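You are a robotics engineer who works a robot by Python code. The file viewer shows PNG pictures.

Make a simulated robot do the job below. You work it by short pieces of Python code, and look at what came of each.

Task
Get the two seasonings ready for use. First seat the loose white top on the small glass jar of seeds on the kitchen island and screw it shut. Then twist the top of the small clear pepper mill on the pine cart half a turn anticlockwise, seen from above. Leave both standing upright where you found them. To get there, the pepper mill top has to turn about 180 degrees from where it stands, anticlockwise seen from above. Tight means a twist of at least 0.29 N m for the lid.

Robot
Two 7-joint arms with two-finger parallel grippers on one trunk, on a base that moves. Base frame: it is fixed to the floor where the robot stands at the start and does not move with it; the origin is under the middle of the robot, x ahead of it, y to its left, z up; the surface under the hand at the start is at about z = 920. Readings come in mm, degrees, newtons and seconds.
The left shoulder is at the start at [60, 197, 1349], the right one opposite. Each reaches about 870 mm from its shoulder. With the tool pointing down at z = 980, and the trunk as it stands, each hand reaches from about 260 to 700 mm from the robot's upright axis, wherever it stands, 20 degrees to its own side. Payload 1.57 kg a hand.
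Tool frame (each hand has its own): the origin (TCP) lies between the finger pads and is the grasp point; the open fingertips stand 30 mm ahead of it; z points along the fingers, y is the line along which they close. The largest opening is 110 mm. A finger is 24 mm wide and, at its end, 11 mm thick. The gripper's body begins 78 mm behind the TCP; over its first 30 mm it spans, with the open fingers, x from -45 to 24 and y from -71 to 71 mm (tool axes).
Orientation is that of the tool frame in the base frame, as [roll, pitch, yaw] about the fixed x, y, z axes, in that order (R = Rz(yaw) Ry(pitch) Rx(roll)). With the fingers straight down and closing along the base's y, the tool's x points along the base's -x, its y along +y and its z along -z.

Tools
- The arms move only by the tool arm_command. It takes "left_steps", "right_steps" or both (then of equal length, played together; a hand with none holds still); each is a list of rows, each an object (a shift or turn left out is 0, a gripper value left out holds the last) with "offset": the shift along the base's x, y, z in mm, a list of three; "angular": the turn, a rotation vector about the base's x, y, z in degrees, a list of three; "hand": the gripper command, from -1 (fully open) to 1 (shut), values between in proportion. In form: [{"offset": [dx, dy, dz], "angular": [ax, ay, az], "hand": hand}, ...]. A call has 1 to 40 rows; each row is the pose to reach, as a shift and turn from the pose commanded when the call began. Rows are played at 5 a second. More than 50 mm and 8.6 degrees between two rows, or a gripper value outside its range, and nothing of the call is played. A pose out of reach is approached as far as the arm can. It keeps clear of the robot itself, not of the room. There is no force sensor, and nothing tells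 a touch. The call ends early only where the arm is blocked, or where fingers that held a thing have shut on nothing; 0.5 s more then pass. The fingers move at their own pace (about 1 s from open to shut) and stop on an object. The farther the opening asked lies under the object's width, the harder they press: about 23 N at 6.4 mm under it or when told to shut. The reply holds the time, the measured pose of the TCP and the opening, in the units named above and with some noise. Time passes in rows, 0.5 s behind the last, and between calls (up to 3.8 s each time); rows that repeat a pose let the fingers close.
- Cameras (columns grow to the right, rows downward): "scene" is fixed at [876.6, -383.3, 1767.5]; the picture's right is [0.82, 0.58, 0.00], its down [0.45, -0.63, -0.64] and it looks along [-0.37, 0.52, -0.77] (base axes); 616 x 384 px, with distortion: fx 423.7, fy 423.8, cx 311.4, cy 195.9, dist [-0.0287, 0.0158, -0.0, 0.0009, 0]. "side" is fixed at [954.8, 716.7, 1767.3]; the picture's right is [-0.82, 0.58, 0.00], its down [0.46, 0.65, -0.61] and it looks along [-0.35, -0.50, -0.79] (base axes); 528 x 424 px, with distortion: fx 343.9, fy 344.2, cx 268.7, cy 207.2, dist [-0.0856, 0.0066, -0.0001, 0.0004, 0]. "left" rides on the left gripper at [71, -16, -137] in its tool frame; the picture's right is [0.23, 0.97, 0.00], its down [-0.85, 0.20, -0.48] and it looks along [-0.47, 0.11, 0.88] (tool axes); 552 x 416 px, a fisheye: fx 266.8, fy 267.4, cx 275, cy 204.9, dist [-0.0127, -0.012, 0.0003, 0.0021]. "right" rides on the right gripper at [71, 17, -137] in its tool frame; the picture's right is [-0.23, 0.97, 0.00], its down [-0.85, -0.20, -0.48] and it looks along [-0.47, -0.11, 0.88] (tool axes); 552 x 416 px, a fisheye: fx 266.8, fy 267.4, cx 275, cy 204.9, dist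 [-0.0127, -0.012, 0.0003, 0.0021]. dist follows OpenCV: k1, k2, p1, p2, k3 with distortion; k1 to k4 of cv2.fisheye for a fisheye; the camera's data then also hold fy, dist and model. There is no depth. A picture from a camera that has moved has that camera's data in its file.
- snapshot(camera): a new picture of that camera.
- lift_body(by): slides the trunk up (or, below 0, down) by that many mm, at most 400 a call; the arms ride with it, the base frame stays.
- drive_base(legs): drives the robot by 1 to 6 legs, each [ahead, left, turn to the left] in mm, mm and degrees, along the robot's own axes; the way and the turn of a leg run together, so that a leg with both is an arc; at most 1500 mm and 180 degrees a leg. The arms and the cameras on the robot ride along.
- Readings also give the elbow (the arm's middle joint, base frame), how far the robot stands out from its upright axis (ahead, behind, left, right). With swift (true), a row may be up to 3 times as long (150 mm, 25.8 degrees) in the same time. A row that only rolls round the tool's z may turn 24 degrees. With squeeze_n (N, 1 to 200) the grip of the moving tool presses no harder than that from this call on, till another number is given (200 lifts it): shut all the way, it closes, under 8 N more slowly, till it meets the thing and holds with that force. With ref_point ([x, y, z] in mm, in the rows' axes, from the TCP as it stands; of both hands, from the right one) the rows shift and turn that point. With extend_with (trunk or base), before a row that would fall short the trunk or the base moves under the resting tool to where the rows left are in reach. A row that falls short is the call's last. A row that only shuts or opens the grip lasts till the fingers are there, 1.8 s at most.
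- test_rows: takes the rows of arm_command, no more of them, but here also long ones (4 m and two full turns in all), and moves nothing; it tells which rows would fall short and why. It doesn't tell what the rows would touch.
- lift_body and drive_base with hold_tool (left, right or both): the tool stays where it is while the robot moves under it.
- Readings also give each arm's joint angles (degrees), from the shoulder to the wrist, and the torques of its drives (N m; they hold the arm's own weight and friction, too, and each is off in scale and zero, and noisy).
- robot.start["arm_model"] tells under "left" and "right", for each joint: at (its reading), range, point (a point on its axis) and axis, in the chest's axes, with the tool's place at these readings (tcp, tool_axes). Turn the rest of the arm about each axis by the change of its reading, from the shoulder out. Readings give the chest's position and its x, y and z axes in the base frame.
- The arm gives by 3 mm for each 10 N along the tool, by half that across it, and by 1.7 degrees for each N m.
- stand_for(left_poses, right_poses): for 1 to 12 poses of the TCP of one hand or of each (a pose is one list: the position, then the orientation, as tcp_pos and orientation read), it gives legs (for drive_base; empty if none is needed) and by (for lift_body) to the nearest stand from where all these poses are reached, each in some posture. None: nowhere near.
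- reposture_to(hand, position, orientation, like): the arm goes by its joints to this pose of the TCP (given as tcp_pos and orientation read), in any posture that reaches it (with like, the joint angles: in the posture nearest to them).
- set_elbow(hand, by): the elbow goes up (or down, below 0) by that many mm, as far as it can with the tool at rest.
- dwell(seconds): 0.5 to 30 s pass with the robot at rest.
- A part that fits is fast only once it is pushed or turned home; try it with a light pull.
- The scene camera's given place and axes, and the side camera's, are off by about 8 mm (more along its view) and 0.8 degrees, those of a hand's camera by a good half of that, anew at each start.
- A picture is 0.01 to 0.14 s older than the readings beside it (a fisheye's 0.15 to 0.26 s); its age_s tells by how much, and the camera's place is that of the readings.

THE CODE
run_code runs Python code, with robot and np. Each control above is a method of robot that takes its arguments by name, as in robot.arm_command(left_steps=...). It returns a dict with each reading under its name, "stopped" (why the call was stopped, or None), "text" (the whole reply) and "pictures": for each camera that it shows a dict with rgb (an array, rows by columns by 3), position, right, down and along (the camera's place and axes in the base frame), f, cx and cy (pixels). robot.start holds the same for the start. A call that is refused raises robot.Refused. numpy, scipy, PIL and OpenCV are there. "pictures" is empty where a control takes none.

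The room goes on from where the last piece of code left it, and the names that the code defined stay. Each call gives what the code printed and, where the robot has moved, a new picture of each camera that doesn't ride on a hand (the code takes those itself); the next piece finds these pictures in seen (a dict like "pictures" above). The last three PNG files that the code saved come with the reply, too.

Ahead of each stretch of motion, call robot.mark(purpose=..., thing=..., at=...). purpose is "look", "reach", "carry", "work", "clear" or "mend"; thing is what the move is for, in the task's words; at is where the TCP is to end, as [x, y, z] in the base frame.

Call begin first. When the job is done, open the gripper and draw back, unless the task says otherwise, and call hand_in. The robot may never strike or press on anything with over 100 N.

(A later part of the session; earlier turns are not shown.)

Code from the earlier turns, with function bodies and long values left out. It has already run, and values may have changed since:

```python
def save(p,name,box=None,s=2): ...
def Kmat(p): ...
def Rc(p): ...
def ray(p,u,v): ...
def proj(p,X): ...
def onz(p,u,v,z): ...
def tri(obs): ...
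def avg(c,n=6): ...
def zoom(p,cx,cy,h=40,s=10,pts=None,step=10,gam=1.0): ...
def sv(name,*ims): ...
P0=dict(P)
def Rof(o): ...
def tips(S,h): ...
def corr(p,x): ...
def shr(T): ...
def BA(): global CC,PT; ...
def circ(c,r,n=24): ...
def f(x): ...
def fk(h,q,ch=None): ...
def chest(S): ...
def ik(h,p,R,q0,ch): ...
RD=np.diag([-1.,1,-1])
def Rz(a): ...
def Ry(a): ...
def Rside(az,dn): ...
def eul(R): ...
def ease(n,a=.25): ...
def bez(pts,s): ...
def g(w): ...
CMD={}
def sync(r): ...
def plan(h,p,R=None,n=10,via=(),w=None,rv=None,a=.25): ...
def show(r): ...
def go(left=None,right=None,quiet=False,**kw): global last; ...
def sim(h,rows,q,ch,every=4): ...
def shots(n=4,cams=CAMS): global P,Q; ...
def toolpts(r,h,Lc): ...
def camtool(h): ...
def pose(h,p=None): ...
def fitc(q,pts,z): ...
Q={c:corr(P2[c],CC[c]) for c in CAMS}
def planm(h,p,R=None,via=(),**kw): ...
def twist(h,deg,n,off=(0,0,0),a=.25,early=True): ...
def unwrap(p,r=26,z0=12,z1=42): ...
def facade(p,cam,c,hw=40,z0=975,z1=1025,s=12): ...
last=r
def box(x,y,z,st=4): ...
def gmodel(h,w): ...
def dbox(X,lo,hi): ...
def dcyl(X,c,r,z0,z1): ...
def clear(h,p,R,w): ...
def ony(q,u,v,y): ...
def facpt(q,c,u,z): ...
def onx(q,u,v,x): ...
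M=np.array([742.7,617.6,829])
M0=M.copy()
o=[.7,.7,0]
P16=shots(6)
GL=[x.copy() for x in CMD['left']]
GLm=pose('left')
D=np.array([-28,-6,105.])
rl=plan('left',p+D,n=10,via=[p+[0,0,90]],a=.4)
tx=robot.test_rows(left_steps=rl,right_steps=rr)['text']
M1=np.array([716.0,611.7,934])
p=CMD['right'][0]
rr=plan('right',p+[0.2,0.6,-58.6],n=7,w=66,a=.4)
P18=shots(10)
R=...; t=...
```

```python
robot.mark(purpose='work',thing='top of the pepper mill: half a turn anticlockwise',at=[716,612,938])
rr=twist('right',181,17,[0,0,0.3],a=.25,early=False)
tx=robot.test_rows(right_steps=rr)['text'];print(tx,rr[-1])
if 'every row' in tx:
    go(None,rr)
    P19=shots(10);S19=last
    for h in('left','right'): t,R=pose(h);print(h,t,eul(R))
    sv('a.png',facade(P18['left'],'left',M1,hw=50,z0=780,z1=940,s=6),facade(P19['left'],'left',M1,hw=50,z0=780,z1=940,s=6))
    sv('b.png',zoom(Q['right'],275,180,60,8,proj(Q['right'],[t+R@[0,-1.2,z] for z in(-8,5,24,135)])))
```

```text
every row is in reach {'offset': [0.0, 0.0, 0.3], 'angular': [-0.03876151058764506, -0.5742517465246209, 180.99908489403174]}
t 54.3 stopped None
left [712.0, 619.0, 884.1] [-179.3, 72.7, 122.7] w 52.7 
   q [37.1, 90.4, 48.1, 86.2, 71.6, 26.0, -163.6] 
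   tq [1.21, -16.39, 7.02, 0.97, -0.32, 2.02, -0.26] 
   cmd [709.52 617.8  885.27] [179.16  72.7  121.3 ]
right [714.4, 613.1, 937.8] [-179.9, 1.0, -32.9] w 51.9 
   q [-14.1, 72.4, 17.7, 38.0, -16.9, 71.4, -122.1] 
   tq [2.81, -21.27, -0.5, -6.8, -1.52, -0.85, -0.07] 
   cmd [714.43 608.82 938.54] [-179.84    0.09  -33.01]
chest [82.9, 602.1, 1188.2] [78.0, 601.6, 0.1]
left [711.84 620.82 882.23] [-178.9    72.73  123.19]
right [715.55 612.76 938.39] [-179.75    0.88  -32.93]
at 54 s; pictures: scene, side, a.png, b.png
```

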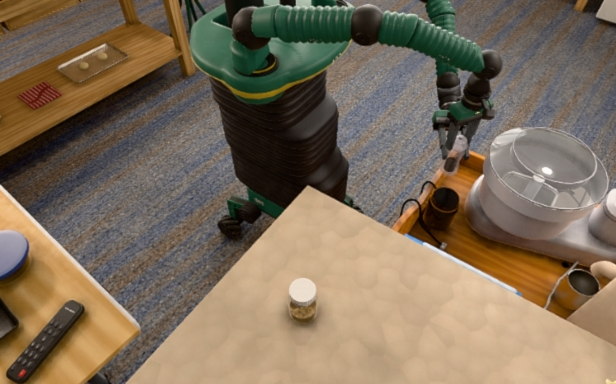

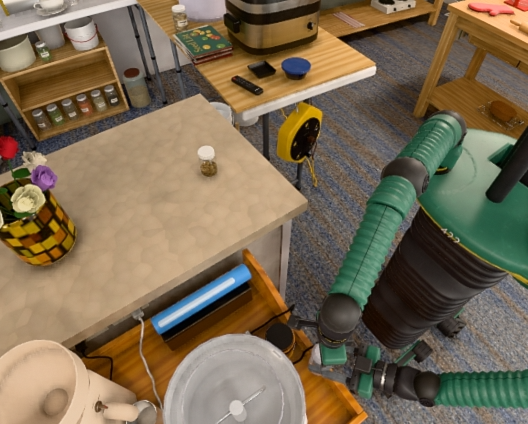

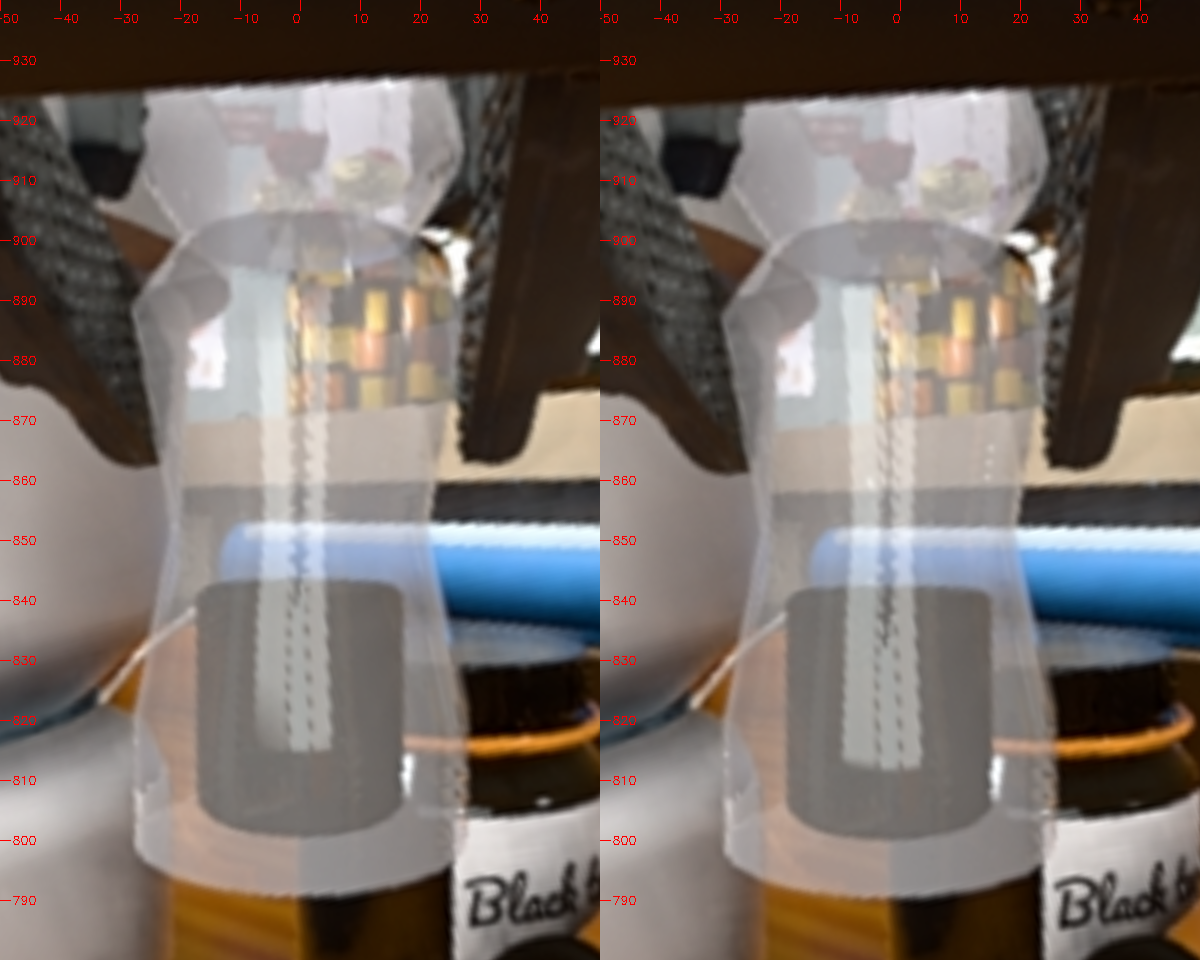

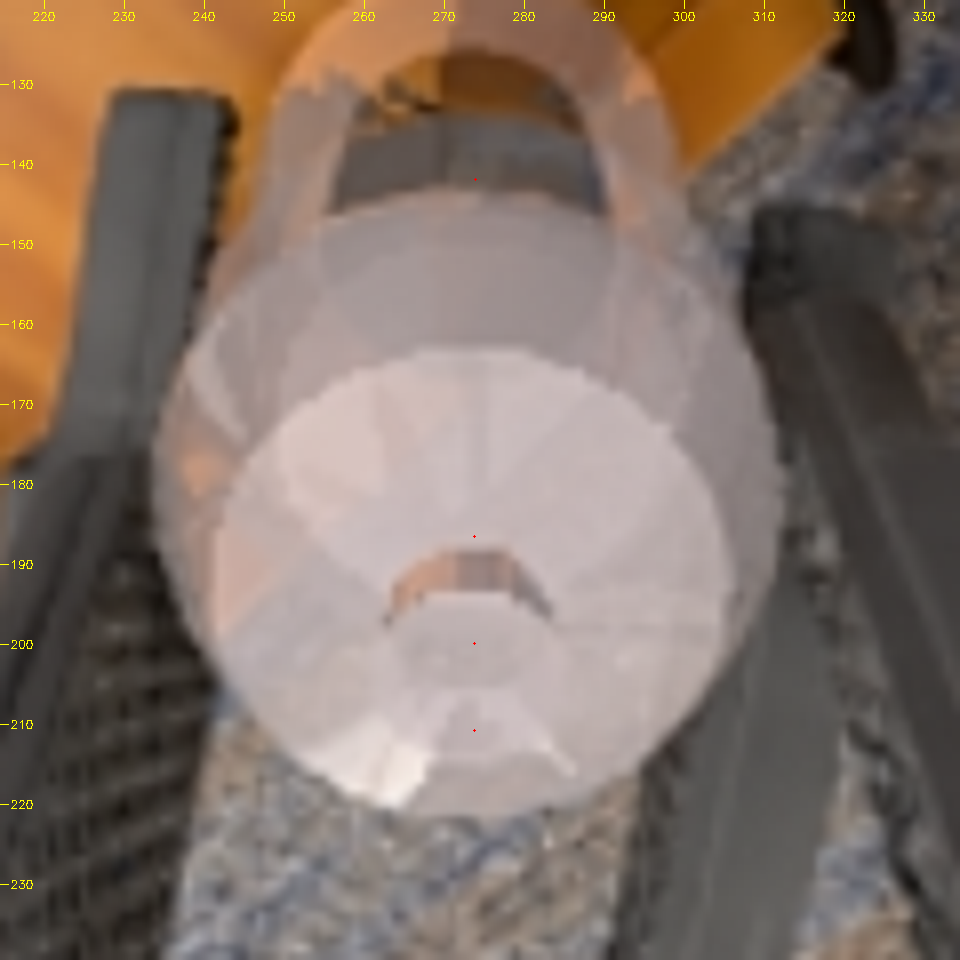

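```python
robot.mark(purpose='carry',thing='small clear pepper mill: back to its place on the cart',at=GL[0].tolist())
pr=CMD['right'][0]
rr=[{'hand':g(80)},{'offset':[0,0,3],'hand':g(80)}]
r2=plan('right',[655,545,1065],n=10,via=[pr+[0,0,90],pr+[0,0,115]],w=80,a=.25)
for d in r2: d['offset'][2]+=3
rr+=r2
rl=[{'offset':[0,0,0]} for i in range(3)]+plan('left',GL[0]-[0,0,.3],n=11,via=[GL[0]+[0,0,90],GL[0]+[0,0,25]],a=.4)
rr+=[rr[-1]]*(len(rl)-len(rr))
for a,b in zip(rl,rr): print(np.array(a['offset']),np.array(b.get('offset',[0,0,0])))
tx=robot.test_rows(left_steps=rl,right_steps=rr)['text'];print(tx)
if 'every row' in tx:
    go(rl,rr)
    P20=shots(6);S20=last
    t,R=pose('left');print(t,eul(R),GLm[0])
    sv('a.png',facade(P16['left'],'left',M,hw=50,z0=750,z1=850,s=7),facade(P20['left'],'left',M,hw=50,z0=750,z1=850,s=7))
    mod=np.vstack([circ([M[0],M[1],z],r) for z,r in[(829,19),(696,27)]])
    u=proj(Q['right'],M-[0,0,50])[0]
    sv('b.png',zoom(Q['right'],*u,40,9,proj(Q['right'],mod)),zoom(Q['scene'],455,175,30,12,proj(Q['scene'],mod)))
```

```text
[0 0 0] [0 0 0]
[0 0 0] [0 0 3]
[0 0 0] [-0.   -0.    9.97]
[ 1.41  0.3  -0.81] [-0.07 -0.07 29.32]
[ 5.37  1.15 -3.76] [-0.79 -0.85 56.69]
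[ 11.05   2.37 -10.17] [-2.97 -3.19 78.58]
[ 17.28   3.7  -21.74] [-7.43 -7.98 95.68]
[ 22.67   4.86 -39.29] [-14.97 -16.08 108.71]
[ 25.86   5.54 -58.46] [-26.41 -28.37 118.35]
[ 27.42   5.88 -77.41] [-42.57 -45.71 125.33]
[ 27.9    5.98 -91.1 ] [-54.86 -58.91 128.53]
[ 27.99   6.   -99.57] [-59.43 -63.82 129.46]
[  28.      6.   -103.97] [-59.43 -63.82 129.46]
[  28.     6.  -105.3] [-59.43 -63.82 129.46]
every row is in reach
t 58.0 stopped None
left [737.7, 626.6, 781.0] [179.5, 73.2, 121.5] w 52.7 
   q [25.1, 105.3, 40.3, 56.1, 62.8, 39.4, -151.9] 
   tq [0.92, -16.89, 4.33, -0.94, 0.3, 0.58, -0.1] 
   cmd [737.52 623.8  779.97] [179.16  72.7  121.3 ]
right [655.2, 549.9, 1066.8] [-179.8, 0.3, -32.9] w 79.6 
   q [-4.0, 43.1, 19.9, 70.6, -14.2, 68.6, -123.2] 
   tq [-0.11, -17.83, 1.86, -5.64, -0.08, 0.08, 0.0] 
   cmd [ 655.  545. 1068.] [-179.84    0.09  -33.01]
chest [83.2, 602.8, 1188.8] [78.1, 601.7, 0.1]
[738.35 626.55 779.3 ] [179.82  73.01 121.78] [738.04 625.6  779.03]
at 58 s; pictures: scene, side, a.png, b.png
```

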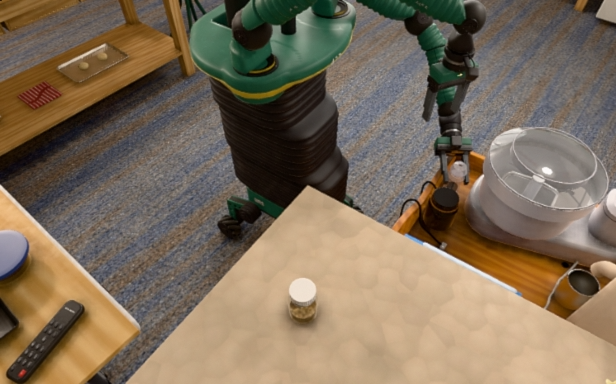

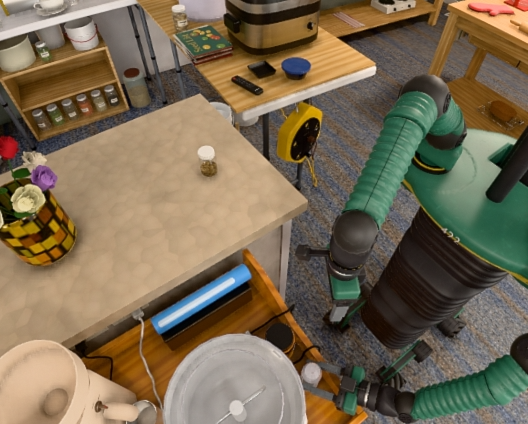

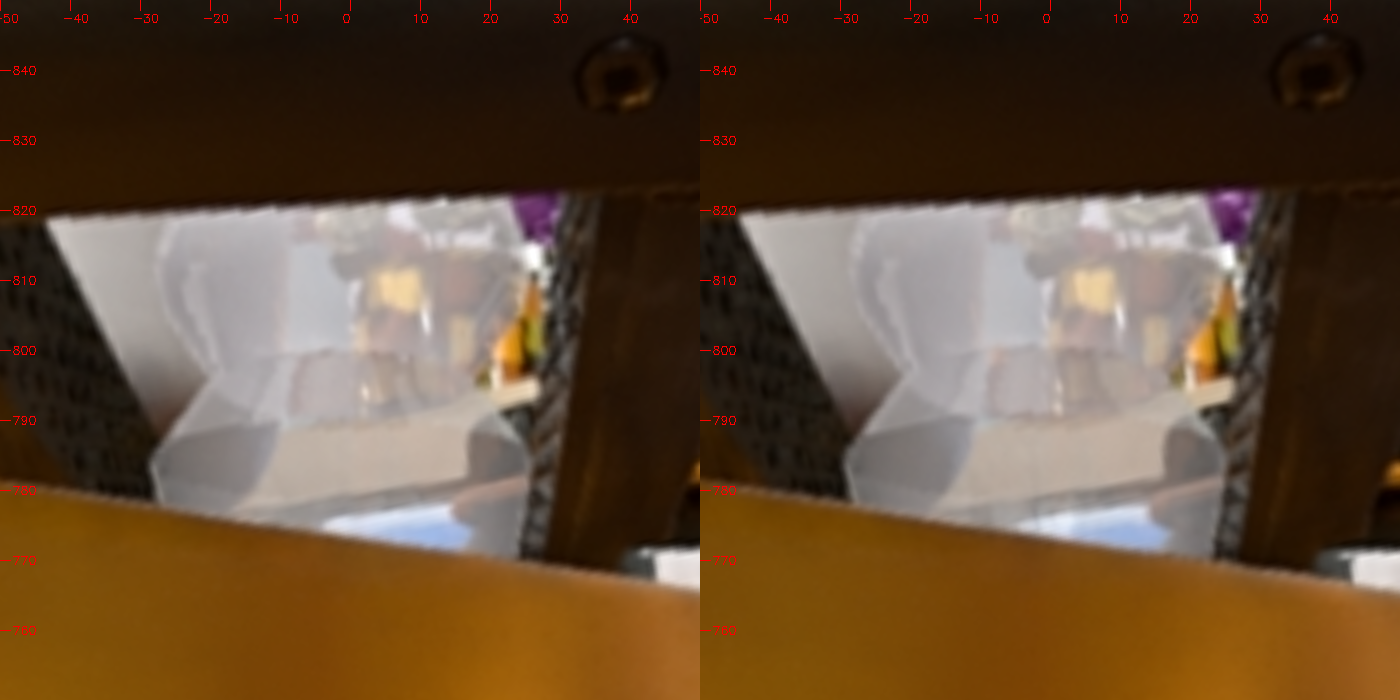

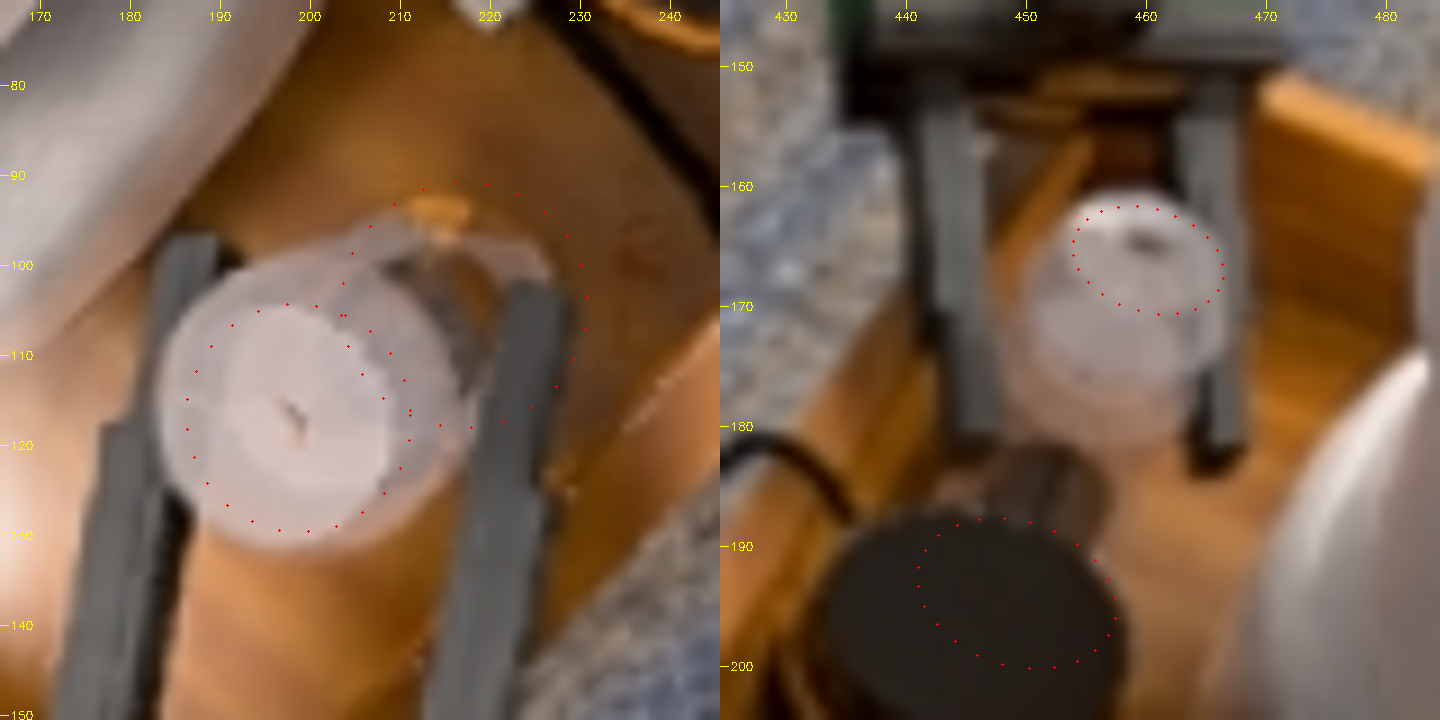

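```python
p,Rl=CMD['left'];end=p-135*Rl[:,2]+[0,0,40]
robot.mark(purpose='clear',thing='small clear pepper mill',at=end.tolist())
rl=[{'hand':g(70)}]+plan('left',end,n=10,via=[p-60*Rl[:,2]+[0,0,10]],w=70,a=.4)
for d in rl[7:]: d['hand']=-1
t0,R0=pose('left')
print([min((v,k) for k,v in clear('left',t0+d.get('offset',[0,0,0]),R0,(1-d['hand'])*55).items()) for d in rl])
tx=robot.test_rows(left_steps=rl)['text'];print(tx)
if 'every row' in tx:
    go(rl,[{'hand':g(80)}]*7+[{'hand':-1}]*4)
    P21=shots(6)
    save(Q['left'],'a.png',s=1.5)
    sv('b.png',np.vstack([np.hstack([zoom(PP['scene'],455,190,50,5),zoom(PP['side'],300,355,50,5),zoom(PP['scene'],303,305,25,10)]) for PP in(P0,P21)]))
```

```text
[((3.2, 'fing'), 'mixbase'), ((4.8, 'fing'), 'mixbase'), ((7.6, 'fing'), 'wall'), ((10.5, 'fing'), 'wall'), ((20.3, 'fing'), 'wall'), ((33.0, 'fing'), 'wall'), ((47.1, 'fing'), 'wall'), ((67.7, 'fing'), 'wall'), ((76.0, 'fing'), 'side'), ((79.7, 'fing'), 'side'), ((81.2, 'fing'), 'side')]
every row is in reach
t 60.8 stopped None
left [669.9, 734.7, 860.6] [180.0, 72.5, 122.2] w 109.9 
   q [47.4, 86.5, 37.0, 88.7, 63.6, 39.1, -159.5] 
   tq [1.0, -16.18, 5.81, -0.23, 0.21, 1.3, -0.03] 
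   cmd [668.87 732.89 860.12] [179.16  72.7  121.3 ]
right [655.4, 550.1, 1067.0] [180.0, 0.3, -32.9] w 109.6 
   q [-4.0, 43.1, 19.9, 70.5, -14.1, 68.9, -123.3] 
   tq [0.32, -18.05, 2.19, -5.48, 0.03, -0.01, -0.03] 
   cmd [ 655.  545. 1068.] [-179.84    0.09  -33.01]
chest [82.4, 602.4, 1187.4] [78.0, 601.6, 0.1]
at 61 s; pictures: scene, side, a.png, b.png
```

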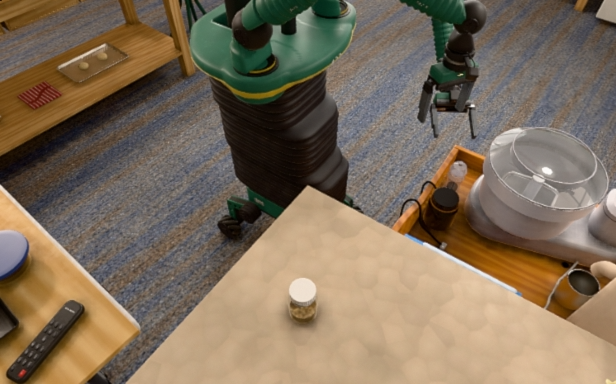

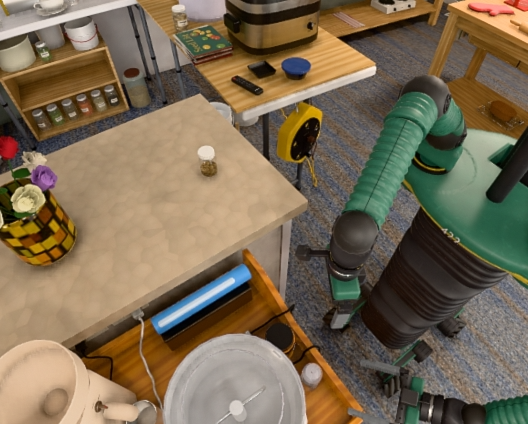

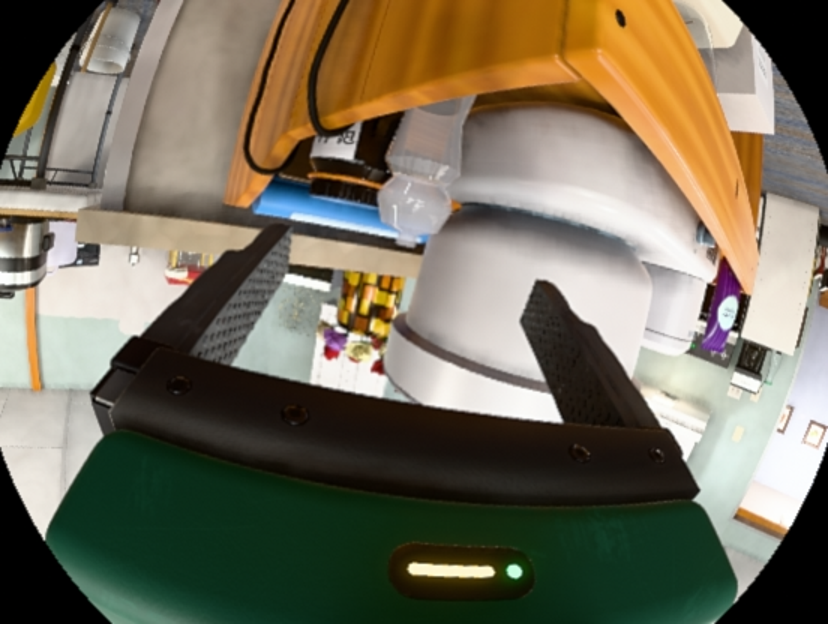

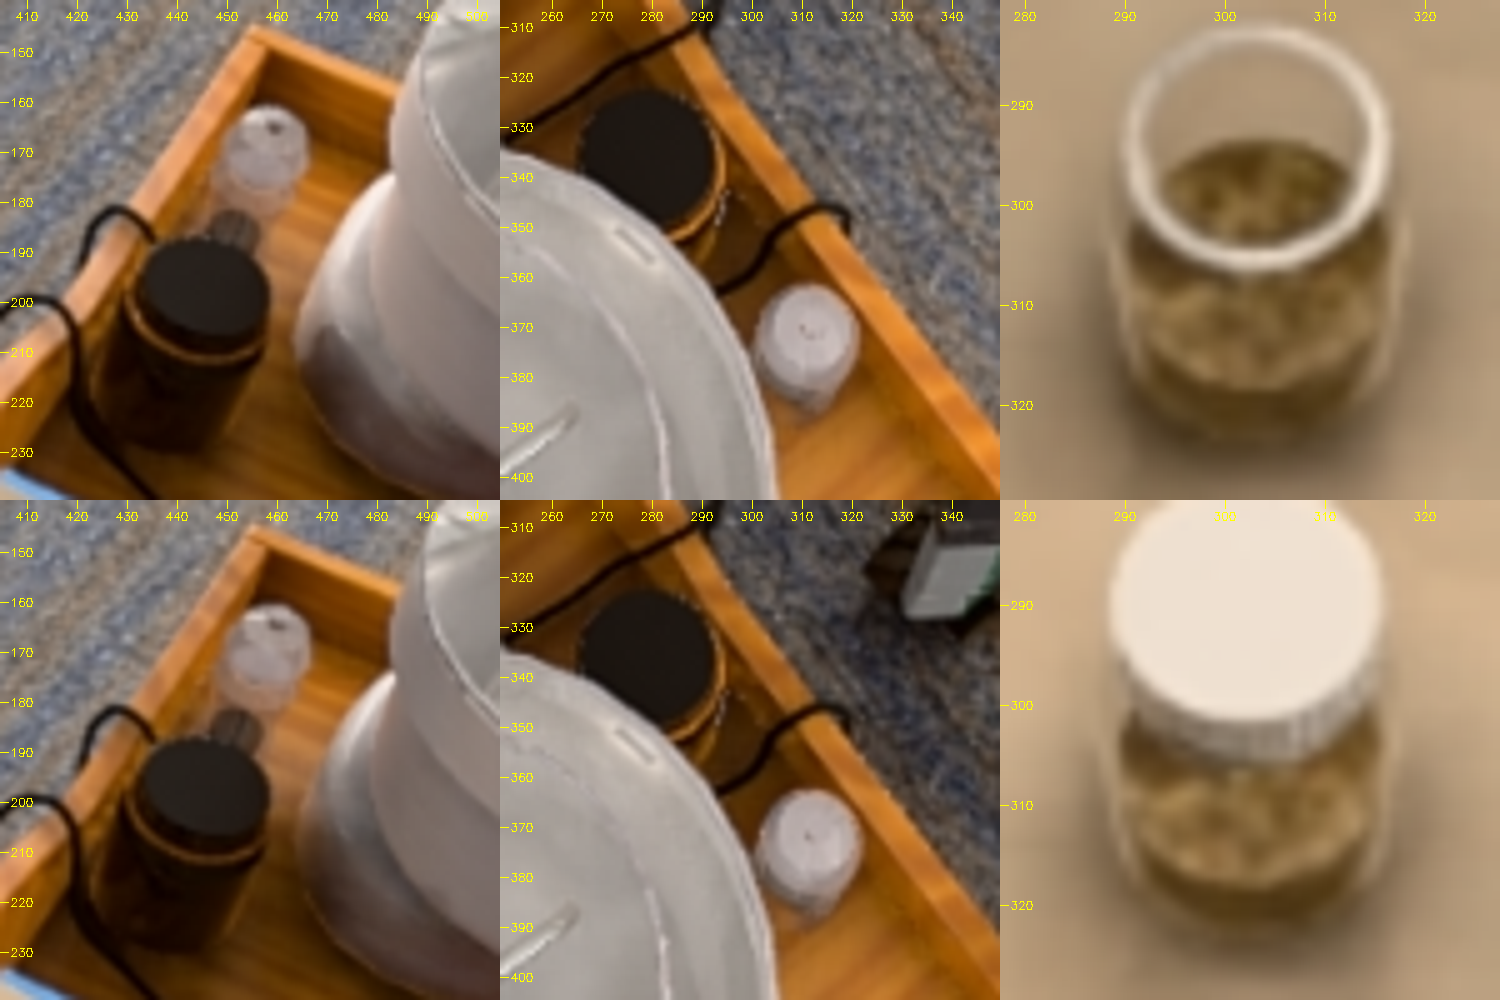

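Request:
hand_in()

```text
Handed in.
```

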